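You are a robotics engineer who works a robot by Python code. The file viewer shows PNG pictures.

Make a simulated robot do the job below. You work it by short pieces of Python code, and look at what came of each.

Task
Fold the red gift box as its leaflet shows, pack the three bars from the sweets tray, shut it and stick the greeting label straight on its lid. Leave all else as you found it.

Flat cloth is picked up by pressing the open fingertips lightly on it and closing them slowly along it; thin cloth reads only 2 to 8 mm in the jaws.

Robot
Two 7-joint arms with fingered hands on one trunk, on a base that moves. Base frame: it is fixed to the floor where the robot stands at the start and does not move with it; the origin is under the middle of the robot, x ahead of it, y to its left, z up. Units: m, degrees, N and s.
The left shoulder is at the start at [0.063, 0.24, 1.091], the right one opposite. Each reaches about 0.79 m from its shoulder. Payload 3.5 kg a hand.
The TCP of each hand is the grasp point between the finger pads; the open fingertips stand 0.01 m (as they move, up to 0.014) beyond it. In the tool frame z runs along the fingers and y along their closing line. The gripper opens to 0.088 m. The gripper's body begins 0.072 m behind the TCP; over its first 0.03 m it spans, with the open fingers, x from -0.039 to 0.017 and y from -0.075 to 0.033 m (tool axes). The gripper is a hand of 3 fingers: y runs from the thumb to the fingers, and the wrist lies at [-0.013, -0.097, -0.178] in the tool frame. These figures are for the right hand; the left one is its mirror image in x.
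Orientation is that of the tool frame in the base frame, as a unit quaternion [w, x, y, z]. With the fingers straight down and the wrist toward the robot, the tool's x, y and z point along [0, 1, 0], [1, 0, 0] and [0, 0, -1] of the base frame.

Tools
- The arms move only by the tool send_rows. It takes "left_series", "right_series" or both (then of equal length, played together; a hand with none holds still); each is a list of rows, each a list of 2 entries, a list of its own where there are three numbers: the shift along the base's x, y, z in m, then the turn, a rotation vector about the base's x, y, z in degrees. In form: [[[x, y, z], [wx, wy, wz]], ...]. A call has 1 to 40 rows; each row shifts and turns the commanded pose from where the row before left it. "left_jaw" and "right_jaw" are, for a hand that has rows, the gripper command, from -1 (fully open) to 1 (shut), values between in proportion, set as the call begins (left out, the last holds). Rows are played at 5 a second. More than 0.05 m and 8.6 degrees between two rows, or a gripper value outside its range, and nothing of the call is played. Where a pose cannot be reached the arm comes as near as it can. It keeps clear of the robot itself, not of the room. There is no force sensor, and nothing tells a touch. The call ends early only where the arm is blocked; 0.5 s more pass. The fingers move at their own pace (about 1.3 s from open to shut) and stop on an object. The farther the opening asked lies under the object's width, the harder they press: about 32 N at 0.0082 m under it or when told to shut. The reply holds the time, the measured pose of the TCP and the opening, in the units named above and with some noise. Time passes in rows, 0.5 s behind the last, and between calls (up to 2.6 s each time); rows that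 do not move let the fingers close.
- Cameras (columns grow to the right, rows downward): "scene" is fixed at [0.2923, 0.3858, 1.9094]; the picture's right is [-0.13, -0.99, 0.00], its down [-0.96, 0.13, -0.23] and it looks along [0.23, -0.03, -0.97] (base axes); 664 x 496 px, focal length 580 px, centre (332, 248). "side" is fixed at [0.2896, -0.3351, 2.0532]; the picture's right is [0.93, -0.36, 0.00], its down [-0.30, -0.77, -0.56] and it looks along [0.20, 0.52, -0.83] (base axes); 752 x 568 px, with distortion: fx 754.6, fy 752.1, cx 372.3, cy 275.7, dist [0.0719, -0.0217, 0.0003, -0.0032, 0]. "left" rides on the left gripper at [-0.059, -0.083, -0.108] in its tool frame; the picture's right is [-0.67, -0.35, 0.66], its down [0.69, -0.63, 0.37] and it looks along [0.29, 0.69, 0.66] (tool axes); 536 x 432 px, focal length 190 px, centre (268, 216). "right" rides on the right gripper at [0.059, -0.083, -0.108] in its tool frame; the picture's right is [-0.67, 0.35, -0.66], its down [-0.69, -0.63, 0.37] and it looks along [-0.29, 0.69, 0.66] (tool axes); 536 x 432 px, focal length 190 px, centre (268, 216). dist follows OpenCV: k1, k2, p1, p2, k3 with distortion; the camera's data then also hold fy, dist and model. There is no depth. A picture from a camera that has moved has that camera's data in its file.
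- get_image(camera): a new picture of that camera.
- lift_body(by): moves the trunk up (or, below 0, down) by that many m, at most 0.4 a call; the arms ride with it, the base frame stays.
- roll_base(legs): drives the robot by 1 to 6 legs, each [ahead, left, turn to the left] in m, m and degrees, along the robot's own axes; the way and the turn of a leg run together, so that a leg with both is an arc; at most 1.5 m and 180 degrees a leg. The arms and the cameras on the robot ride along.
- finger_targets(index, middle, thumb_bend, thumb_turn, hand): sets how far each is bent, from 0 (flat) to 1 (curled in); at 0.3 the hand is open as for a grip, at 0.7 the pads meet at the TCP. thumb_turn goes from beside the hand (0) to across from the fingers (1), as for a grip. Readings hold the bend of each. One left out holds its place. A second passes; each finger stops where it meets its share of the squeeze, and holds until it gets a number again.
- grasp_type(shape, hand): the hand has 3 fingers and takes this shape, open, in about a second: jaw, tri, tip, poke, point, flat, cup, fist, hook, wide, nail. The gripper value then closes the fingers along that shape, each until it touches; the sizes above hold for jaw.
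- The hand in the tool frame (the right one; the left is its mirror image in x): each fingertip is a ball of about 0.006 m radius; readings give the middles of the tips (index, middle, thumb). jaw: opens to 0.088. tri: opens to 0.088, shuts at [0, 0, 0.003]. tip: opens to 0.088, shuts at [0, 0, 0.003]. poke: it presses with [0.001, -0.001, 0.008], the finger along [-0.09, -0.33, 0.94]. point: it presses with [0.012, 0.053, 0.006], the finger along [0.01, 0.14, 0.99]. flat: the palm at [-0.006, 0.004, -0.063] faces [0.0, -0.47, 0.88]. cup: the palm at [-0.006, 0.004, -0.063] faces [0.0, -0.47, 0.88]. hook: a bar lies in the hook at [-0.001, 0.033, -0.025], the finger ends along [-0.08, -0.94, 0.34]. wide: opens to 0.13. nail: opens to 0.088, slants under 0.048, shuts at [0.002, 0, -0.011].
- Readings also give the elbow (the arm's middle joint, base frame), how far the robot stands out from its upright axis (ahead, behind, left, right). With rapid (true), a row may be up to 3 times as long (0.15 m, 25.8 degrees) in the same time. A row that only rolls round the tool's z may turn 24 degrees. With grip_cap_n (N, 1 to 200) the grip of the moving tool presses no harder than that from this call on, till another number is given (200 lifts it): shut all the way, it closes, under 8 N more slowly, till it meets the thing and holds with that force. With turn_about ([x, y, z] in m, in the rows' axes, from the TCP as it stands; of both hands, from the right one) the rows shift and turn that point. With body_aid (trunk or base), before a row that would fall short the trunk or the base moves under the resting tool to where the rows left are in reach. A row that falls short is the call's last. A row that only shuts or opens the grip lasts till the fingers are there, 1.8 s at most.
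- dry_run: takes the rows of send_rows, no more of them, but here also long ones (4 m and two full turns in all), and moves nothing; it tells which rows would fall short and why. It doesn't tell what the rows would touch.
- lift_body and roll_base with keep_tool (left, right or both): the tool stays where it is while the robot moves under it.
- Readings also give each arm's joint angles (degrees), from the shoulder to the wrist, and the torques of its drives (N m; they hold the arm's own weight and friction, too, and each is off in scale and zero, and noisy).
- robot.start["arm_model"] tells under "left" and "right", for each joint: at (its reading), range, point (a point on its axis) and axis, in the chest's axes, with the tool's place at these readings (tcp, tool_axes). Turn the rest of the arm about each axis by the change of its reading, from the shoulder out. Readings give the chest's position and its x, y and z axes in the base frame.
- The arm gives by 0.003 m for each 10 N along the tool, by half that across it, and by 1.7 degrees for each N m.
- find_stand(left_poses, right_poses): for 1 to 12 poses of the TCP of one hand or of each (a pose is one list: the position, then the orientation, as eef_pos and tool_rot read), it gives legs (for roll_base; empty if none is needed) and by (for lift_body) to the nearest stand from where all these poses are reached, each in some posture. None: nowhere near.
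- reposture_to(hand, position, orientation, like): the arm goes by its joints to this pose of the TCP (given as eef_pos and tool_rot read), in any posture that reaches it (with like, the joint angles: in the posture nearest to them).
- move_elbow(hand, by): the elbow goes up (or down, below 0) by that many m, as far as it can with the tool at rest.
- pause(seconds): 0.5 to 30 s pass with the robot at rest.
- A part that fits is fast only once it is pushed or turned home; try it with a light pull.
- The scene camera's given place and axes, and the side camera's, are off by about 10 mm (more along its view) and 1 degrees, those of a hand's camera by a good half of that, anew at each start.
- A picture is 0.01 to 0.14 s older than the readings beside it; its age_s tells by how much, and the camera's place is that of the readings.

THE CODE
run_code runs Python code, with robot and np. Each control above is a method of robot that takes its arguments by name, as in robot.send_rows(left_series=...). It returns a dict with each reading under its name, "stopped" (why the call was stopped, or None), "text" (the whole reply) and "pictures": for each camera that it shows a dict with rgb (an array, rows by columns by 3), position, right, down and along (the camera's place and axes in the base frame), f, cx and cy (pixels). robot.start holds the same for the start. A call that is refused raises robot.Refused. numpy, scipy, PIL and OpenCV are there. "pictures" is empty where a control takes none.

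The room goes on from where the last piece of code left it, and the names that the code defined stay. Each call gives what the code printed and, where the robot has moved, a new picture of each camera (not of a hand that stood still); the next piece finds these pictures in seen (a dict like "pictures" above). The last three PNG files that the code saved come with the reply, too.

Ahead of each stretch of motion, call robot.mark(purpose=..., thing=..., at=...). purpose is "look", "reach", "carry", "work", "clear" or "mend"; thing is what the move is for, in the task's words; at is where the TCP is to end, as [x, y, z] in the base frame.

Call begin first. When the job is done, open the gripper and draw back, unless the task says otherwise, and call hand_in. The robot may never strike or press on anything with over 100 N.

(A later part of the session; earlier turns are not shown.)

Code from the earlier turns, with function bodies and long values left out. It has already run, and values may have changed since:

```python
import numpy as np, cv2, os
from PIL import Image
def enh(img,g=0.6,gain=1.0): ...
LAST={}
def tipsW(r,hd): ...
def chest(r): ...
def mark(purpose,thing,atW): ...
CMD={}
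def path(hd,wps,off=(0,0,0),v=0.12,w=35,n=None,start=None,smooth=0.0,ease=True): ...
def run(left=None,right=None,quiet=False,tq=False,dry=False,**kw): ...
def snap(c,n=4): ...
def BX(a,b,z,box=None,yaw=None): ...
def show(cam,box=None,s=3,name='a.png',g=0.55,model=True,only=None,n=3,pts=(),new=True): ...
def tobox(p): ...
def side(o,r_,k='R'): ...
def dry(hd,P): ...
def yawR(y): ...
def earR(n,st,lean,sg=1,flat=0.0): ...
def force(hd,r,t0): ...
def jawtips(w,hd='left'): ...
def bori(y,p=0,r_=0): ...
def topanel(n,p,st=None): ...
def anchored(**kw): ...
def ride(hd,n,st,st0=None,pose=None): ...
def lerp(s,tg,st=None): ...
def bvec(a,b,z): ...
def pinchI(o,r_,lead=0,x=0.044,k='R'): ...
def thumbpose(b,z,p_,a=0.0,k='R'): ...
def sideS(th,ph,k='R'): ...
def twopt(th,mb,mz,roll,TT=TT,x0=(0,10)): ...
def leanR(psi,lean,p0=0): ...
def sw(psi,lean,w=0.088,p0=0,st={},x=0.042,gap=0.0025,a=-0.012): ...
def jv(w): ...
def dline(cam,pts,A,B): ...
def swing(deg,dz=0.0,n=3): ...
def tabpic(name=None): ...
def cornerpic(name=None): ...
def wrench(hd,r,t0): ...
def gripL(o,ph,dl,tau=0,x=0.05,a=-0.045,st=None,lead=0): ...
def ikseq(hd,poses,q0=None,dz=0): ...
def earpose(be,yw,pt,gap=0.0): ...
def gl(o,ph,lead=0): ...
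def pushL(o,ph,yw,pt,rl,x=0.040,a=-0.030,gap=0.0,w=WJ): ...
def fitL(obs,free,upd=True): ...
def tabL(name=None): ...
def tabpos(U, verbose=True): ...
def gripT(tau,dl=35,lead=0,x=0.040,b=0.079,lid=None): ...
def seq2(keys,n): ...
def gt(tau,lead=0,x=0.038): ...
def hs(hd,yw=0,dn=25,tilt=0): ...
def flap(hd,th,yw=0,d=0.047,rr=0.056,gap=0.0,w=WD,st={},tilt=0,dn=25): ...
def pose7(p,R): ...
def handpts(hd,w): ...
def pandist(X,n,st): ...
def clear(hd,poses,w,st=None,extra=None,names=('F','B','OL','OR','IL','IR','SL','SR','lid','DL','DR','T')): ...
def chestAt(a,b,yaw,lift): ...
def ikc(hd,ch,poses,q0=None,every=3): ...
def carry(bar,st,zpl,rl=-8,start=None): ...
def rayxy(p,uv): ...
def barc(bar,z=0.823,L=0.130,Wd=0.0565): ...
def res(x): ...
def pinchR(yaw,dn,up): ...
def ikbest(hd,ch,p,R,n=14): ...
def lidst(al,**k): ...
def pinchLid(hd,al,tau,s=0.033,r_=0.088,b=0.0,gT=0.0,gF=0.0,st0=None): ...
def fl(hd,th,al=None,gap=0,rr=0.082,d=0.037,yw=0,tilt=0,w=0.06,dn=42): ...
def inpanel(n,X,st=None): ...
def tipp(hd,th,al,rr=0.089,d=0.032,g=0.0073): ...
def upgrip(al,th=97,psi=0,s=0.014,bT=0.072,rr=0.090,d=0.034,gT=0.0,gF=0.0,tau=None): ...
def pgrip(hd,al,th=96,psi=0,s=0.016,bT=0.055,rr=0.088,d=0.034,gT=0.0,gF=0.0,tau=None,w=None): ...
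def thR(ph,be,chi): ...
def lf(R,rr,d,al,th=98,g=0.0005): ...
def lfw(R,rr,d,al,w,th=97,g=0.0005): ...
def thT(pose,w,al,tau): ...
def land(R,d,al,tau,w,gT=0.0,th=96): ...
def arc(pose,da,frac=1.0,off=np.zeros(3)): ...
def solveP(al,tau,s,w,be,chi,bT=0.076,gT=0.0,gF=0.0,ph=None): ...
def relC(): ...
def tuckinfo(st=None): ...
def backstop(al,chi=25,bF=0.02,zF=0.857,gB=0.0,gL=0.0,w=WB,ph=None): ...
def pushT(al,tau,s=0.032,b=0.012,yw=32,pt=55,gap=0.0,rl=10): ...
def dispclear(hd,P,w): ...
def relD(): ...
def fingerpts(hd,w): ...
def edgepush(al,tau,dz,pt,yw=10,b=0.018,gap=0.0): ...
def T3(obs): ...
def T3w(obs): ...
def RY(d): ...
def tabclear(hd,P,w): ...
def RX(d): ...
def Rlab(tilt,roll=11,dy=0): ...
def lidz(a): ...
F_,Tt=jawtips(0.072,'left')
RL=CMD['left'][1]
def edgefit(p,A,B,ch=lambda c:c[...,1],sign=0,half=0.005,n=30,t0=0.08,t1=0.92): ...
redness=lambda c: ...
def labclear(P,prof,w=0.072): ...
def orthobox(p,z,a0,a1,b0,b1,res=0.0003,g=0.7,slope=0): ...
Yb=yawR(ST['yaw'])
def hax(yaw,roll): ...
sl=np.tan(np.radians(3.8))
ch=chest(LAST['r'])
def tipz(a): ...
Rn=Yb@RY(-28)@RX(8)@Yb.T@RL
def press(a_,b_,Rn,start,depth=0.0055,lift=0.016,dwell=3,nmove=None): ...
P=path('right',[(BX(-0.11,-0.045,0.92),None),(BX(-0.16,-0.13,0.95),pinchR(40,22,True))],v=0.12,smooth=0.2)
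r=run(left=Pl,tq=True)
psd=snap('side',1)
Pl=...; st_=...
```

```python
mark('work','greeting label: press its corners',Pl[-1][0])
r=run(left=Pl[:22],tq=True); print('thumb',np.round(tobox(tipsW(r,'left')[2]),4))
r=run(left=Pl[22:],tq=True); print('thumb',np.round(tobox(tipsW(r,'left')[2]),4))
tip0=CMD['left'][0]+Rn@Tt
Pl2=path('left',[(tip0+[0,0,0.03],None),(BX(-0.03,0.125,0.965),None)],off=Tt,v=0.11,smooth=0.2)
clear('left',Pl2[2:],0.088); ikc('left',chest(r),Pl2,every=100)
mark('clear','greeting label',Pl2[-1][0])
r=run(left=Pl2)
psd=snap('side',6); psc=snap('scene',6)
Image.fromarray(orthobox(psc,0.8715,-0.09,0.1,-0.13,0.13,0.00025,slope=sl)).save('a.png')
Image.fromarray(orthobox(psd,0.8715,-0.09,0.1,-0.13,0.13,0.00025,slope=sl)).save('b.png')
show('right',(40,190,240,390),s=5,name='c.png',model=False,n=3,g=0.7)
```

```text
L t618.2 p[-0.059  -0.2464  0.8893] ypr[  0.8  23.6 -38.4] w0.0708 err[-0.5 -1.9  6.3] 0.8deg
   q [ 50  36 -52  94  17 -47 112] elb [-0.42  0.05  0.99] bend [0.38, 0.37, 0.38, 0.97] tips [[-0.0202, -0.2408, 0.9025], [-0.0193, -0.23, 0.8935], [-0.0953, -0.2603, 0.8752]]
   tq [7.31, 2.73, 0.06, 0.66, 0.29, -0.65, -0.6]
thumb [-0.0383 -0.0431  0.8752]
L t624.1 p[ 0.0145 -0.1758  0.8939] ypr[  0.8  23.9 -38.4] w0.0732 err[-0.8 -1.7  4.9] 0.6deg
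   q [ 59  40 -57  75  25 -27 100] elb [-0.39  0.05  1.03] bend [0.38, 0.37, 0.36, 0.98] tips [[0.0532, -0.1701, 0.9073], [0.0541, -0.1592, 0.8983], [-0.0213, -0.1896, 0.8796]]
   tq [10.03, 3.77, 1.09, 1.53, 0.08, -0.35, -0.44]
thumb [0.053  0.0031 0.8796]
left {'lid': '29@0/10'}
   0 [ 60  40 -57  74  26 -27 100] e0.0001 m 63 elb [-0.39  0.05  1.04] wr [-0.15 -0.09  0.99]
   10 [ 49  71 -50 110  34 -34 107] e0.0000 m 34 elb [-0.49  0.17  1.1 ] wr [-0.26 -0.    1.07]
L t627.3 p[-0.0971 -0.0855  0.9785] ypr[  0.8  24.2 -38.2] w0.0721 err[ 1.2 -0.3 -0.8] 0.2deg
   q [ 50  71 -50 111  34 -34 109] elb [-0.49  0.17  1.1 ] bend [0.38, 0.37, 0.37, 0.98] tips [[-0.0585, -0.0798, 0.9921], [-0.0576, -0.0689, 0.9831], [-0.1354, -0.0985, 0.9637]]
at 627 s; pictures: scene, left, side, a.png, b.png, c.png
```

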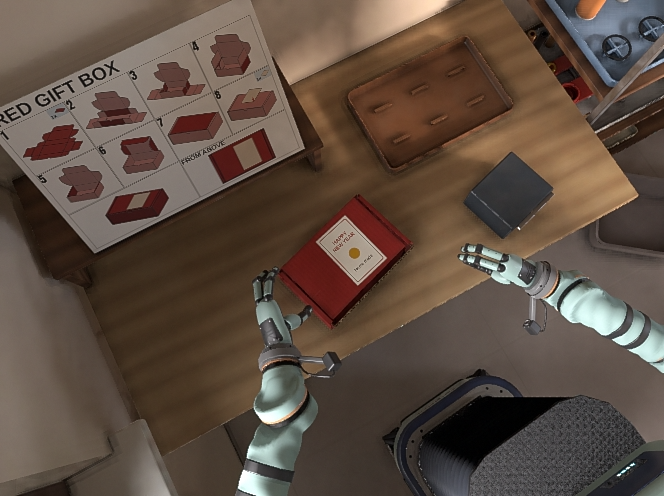

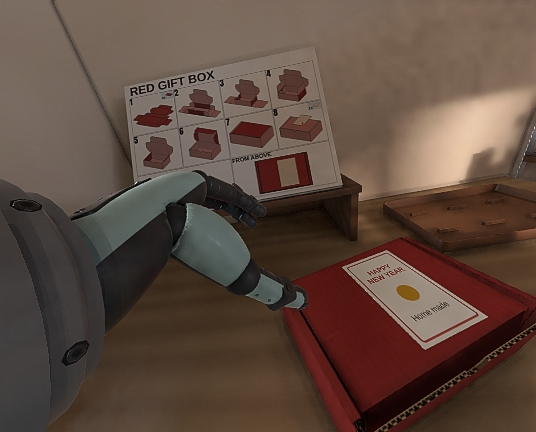

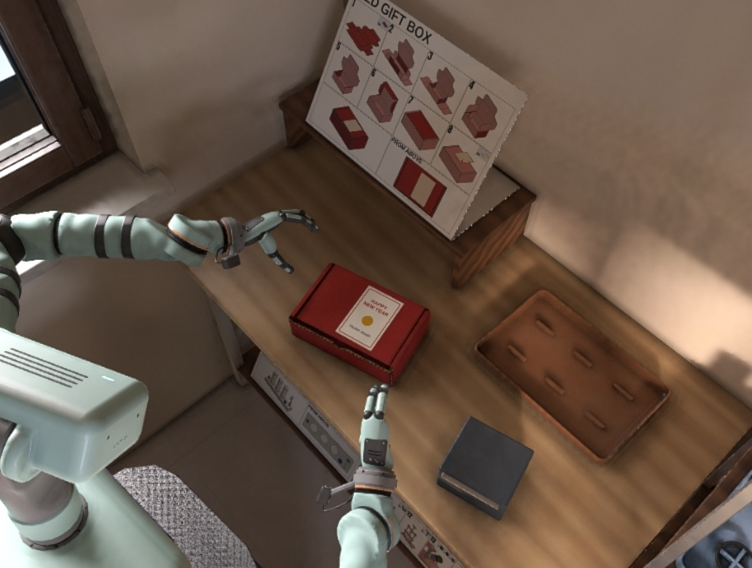

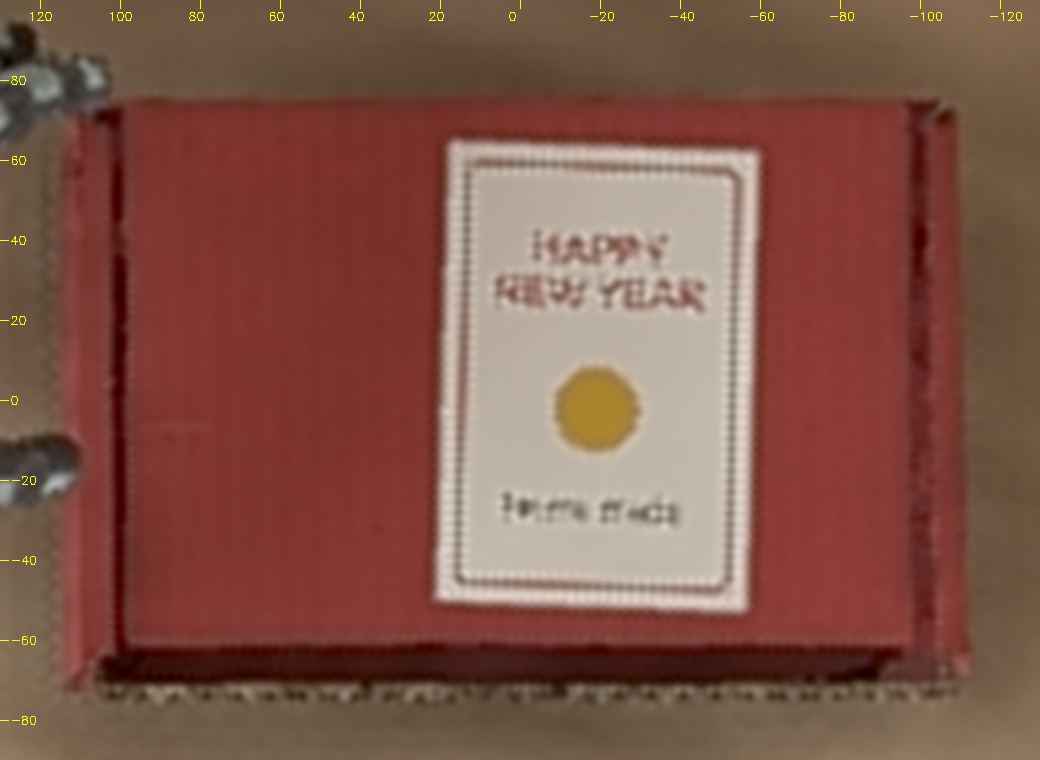

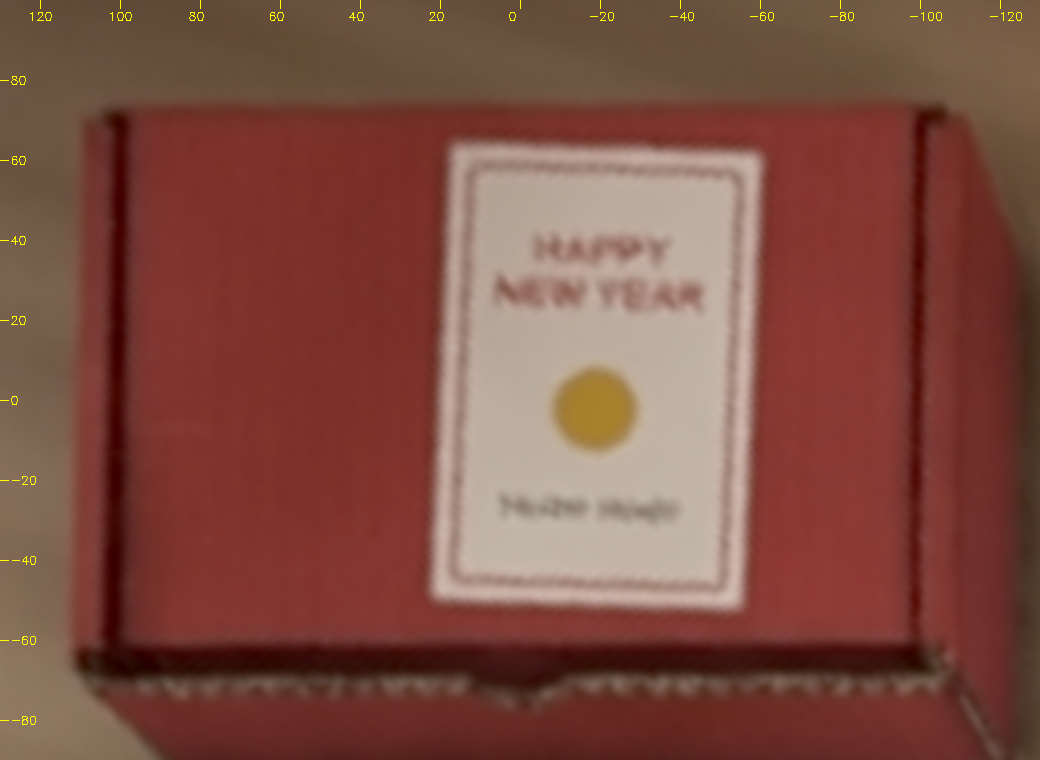

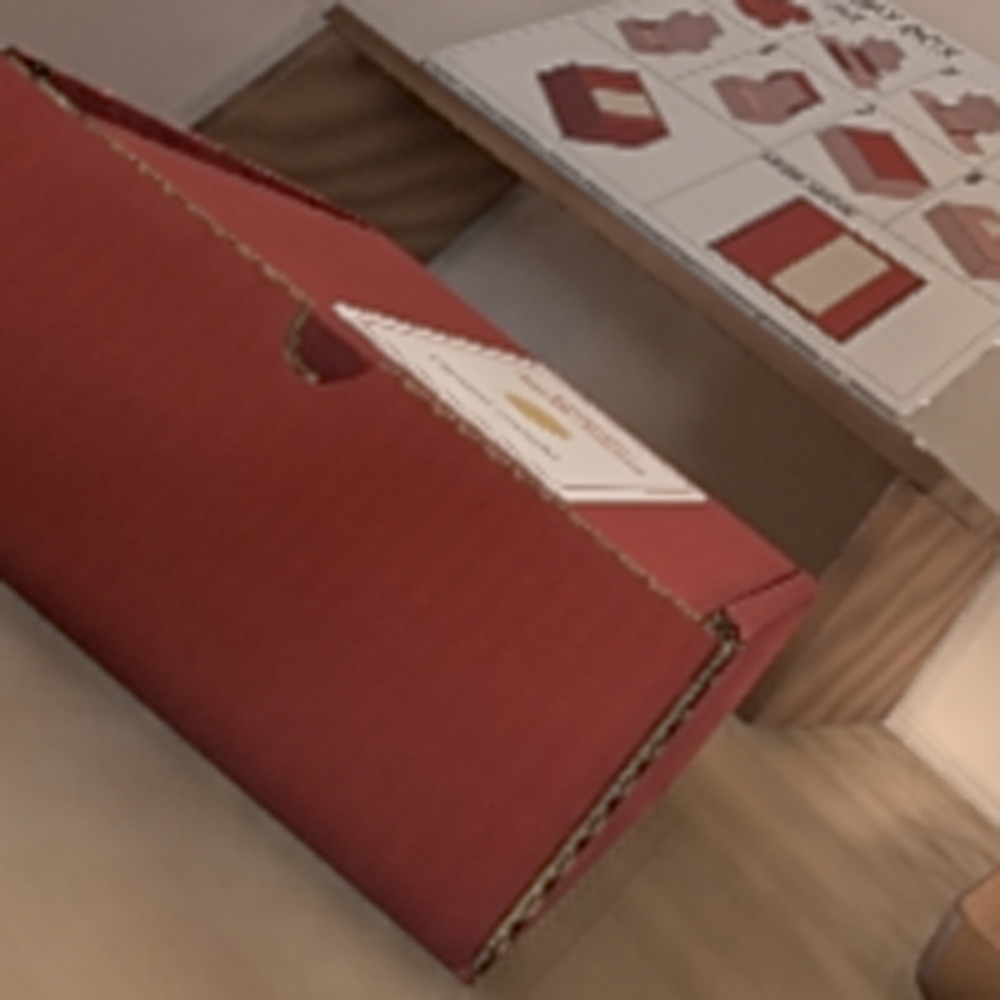

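```python
zl=lambda a:0.8715+sl*(a-0.074)
E=lambda a,b:(a,b,zl(a))
for nm,p in (('scene',psc),('side',psd)):
    print(nm)
    print(' lid L    ',edgefit(p,E(-0.061,0.098),E(0.074,0.098),lambda c:c[...,0],-1))
    print(' lid front',edgefit(p,E(-0.061,-0.097),E(-0.061,0.097),lambda c:c[...,0],-1))
    print(' label L  ',edgefit(p,E(-0.05,0.022),E(0.064,0.018),sign=-1,half=0.004))
    print(' label R  ',edgefit(p,E(-0.052,-0.057),E(0.062,-0.060),sign=1,half=0.004))
    print(' label far',edgefit(p,E(0.062,-0.060),E(0.0645,0.018),sign=1,half=0.004))
    print(' label nr ',edgefit(p,E(-0.052,-0.057),E(-0.05,0.022),sign=-1,half=0.004))
s0=robot.start['pictures']
for c,p,nm in (('scene',psc,'a.png'),('side',psd,'b.png')):
    if c in s0:
        A=enh(np.array(s0[c]['rgb']).astype(float),0.8,1.0).astype(np.uint8); B=enh(p['rgb'],0.8,1.0).astype(np.uint8)
        Image.fromarray(np.hstack([A,B])).save(nm)
show('left',(270,220,536,432),s=4,name='c.png',model=False,n=4,g=0.6)
```

```text
scene
 lid L     (array([-0.061 ,  0.0988]), array([0.074 , 0.0986]), np.float64(-0.08), 26, np.float64(0.15))
 lid front (array([-0.0611, -0.097 ]), array([-0.0612,  0.097 ]), np.float64(0.03), 26, np.float64(0.16))
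 label L   (array([-0.05  ,  0.0211]), array([0.064 , 0.0177]), np.float64(-1.68), 30, np.float64(0.13))
 label R   (array([-0.052 , -0.0566]), array([ 0.062 , -0.0593]), np.float64(-1.38), 30, np.float64(0.1))
 label far (array([ 0.0621, -0.06  ]), array([0.0647, 0.018 ]), np.float64(-1.89), 30, np.float64(0.1))
 label nr  (array([-0.0527, -0.057 ]), array([-0.0499,  0.022 ]), np.float64(-2.04), 30, np.float64(0.11))
side
 lid L     (array([-0.061 ,  0.0989]), array([0.074 , 0.0976]), np.float64(-0.54), 30, np.float64(0.13))
 lid front (array([-0.0605, -0.097 ]), array([-0.0612,  0.097 ]), np.float64(0.21), 30, np.float64(0.18))
 label L   (array([-0.05  ,  0.0222]), array([0.064 , 0.0172]), np.float64(-2.5), 30, np.float64(0.06))
 label R   (array([-0.052 , -0.0553]), array([ 0.062 , -0.0602]), np.float64(-2.42), 30, np.float64(0.07))
 label far (array([ 0.0617, -0.06  ]), array([0.0643, 0.018 ]), np.float64(-1.92), 30, np.float64(0.14))
 label nr  (array([-0.0521, -0.057 ]), array([-0.0497,  0.022 ]), np.float64(-1.75), 30, np.float64(0.1))
at 627 s; pictures: a.png, b.png, c.png
```

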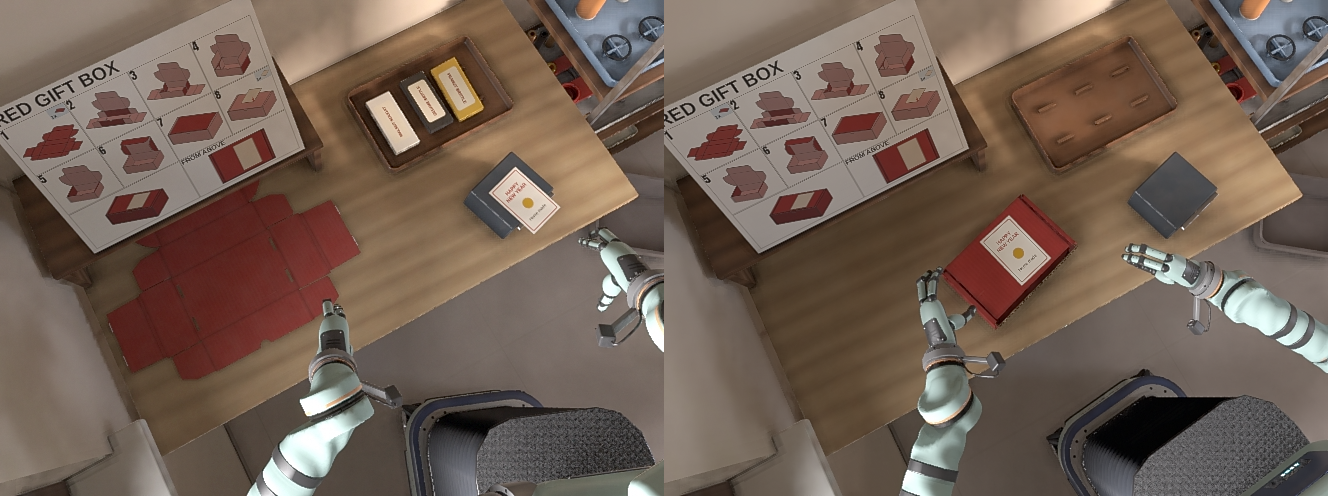

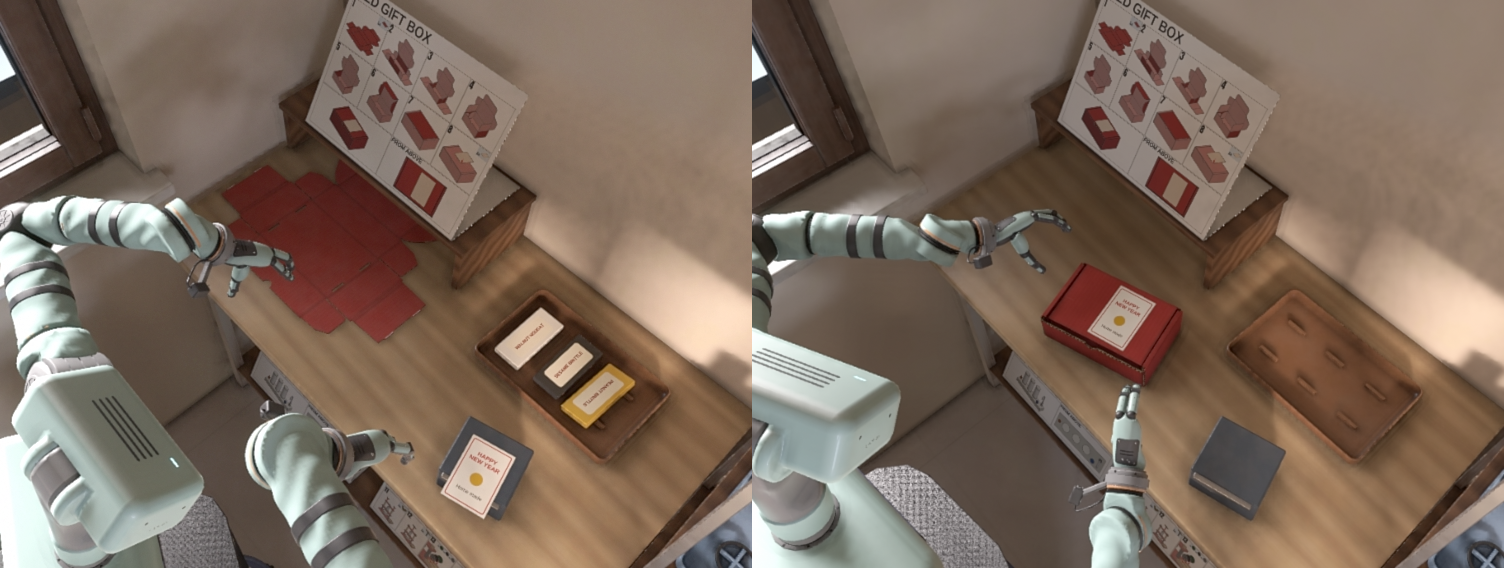

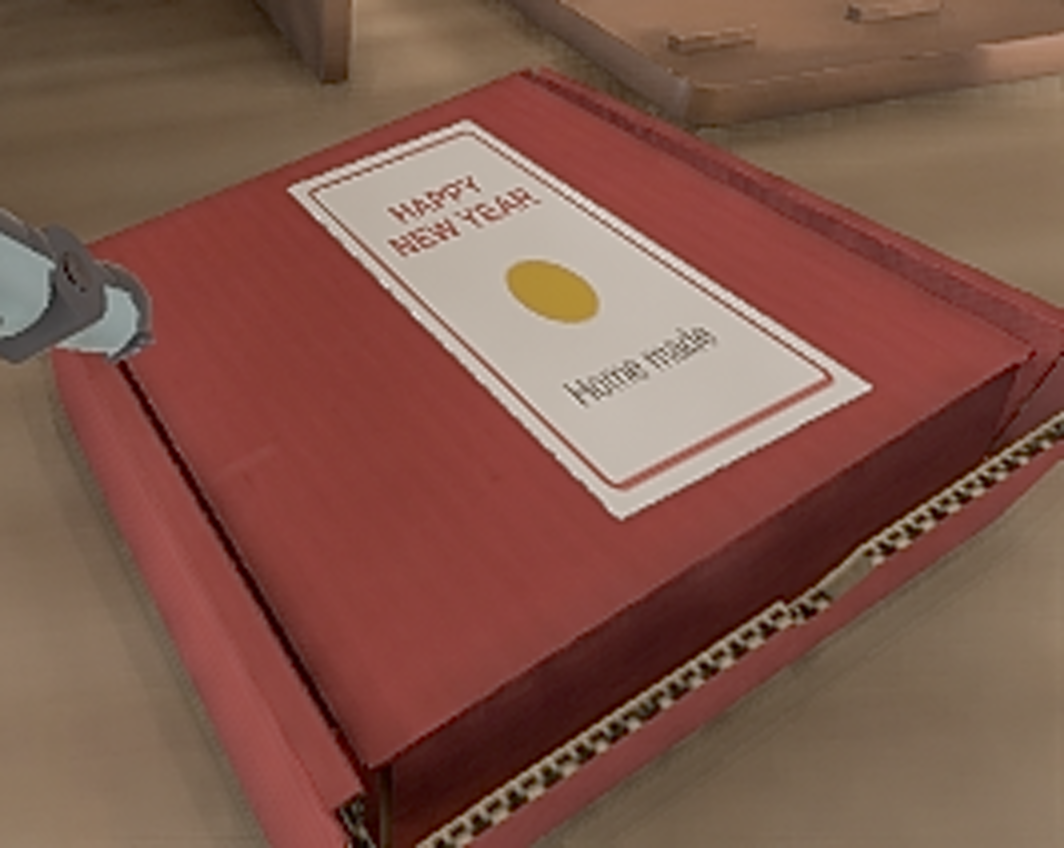

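```python
Pl=path('left',[(CMD['left'][0]+np.array([-0.035,-0.012,0.025]),None)],n=6)
P=path('right',[(CMD['right'][0]+np.array([-0.035,-0.03,0.03]),None)],n=6)
ch=chest(LAST['r']); ikc('left',ch,Pl,every=100); ikc('right',ch,P,every=100)
mark('clear','gift box',P[-1][0])
r=run(left=Pl,right=P,left_jaw=-1.0,right_jaw=-1.0)
show('side',(270,235,450,400),s=5,name='a.png',model=False,n=2,g=0.7)
```

```text
0 [ 50  72 -50 112  34 -35 109] e0.0000 m 32 elb [-0.49  0.17  1.1 ] wr [-0.27 -0.    1.07]
   5 [ 48  76 -47 120  35 -41 114] e0.0001 m 23 elb [-0.51  0.18  1.11] wr [-0.3  -0.01  1.09]
   0 [  4  22 -20 120  79  -6 -55] e0.0001 m 23 elb [-0.57 -0.68  0.87] wr [-0.34 -0.52  0.93]
   5 [ -3  19 -13 130  75 -16 -46] e0.0001 m 14 elb [-0.61 -0.67  0.87] wr [-0.37 -0.55  0.96]
L t629.4 p[-0.1332 -0.0998  1.0038] ypr[  0.8  24.2 -38.2] w0.0878 err[ 0.1 -2.6 -0.5] 0.2deg
   q [ 48  75 -46 121  35 -41 114] elb [-0.51  0.18  1.11] bend [0.3, 0.3, 0.33, 0.97] tips [[-0.087, -0.0915, 1.0212], [-0.0877, -0.0813, 1.0104], [-0.1781, -0.113, 0.9875]]
R t629.4 p[-0.2204 -0.4088  0.9806] ypr[39.8 68.3 -0.1] w0.0868 err[ 1.2 -0.1  0.6] 0.4deg
   q [ -4  19 -13 130  74 -16 -45] elb [-0.61 -0.67  0.87] bend [0.31, 0.3, 0.33, 0.97] tips [[-0.208, -0.3913, 1.0248], [-0.1983, -0.4022, 1.0257], [-0.2339, -0.4205, 0.9334]]
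at 629 s; pictures: scene, right, left, side, a.png
```

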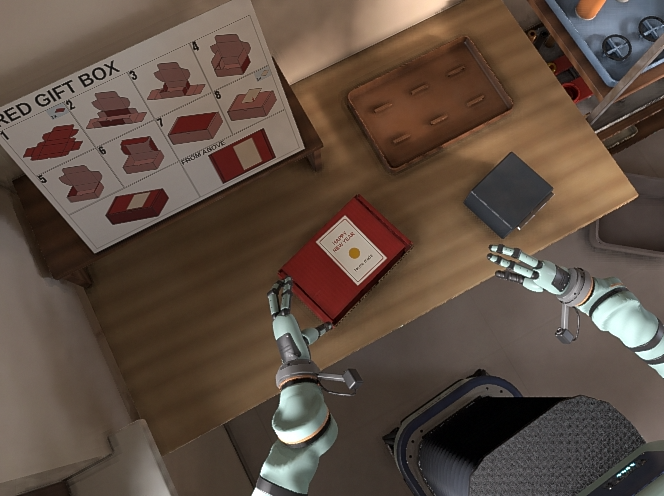

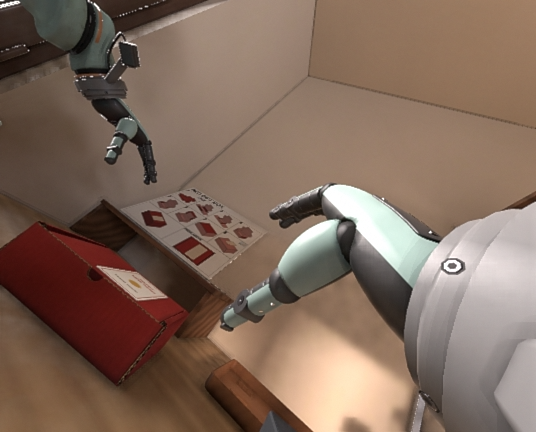

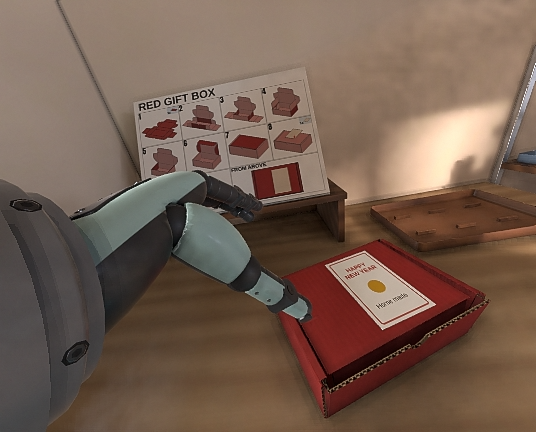

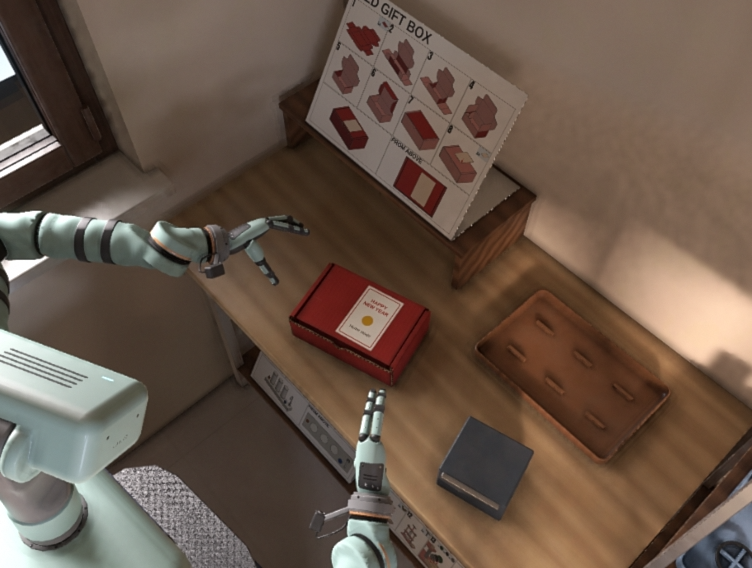

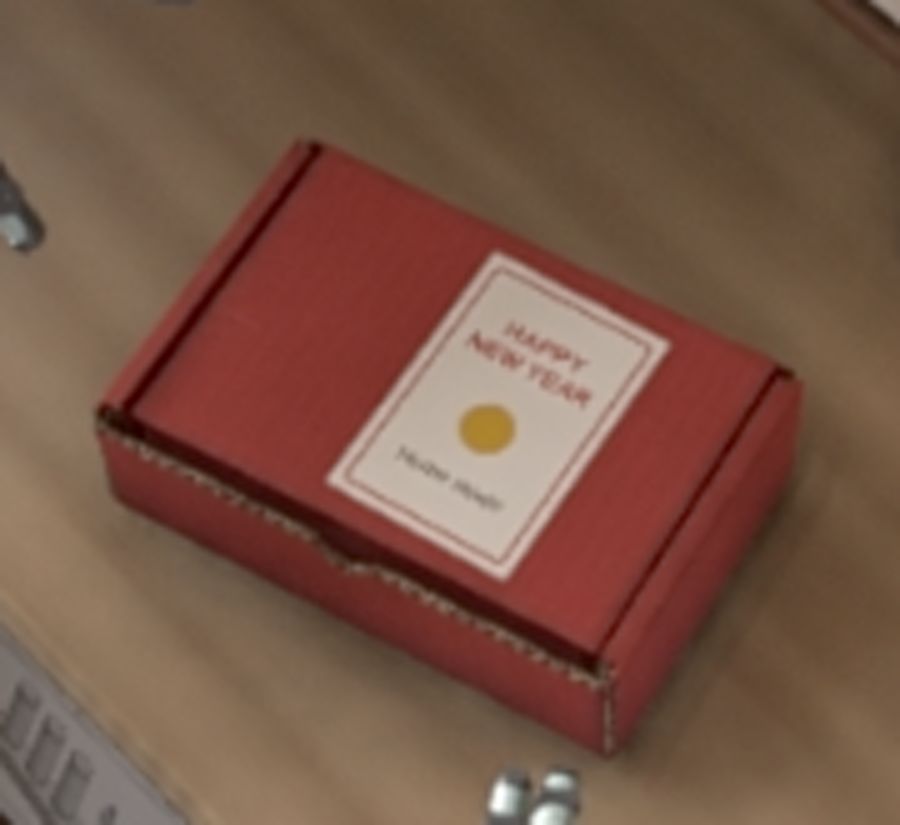

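Request:
hand_in()

```text
Handed in.
```

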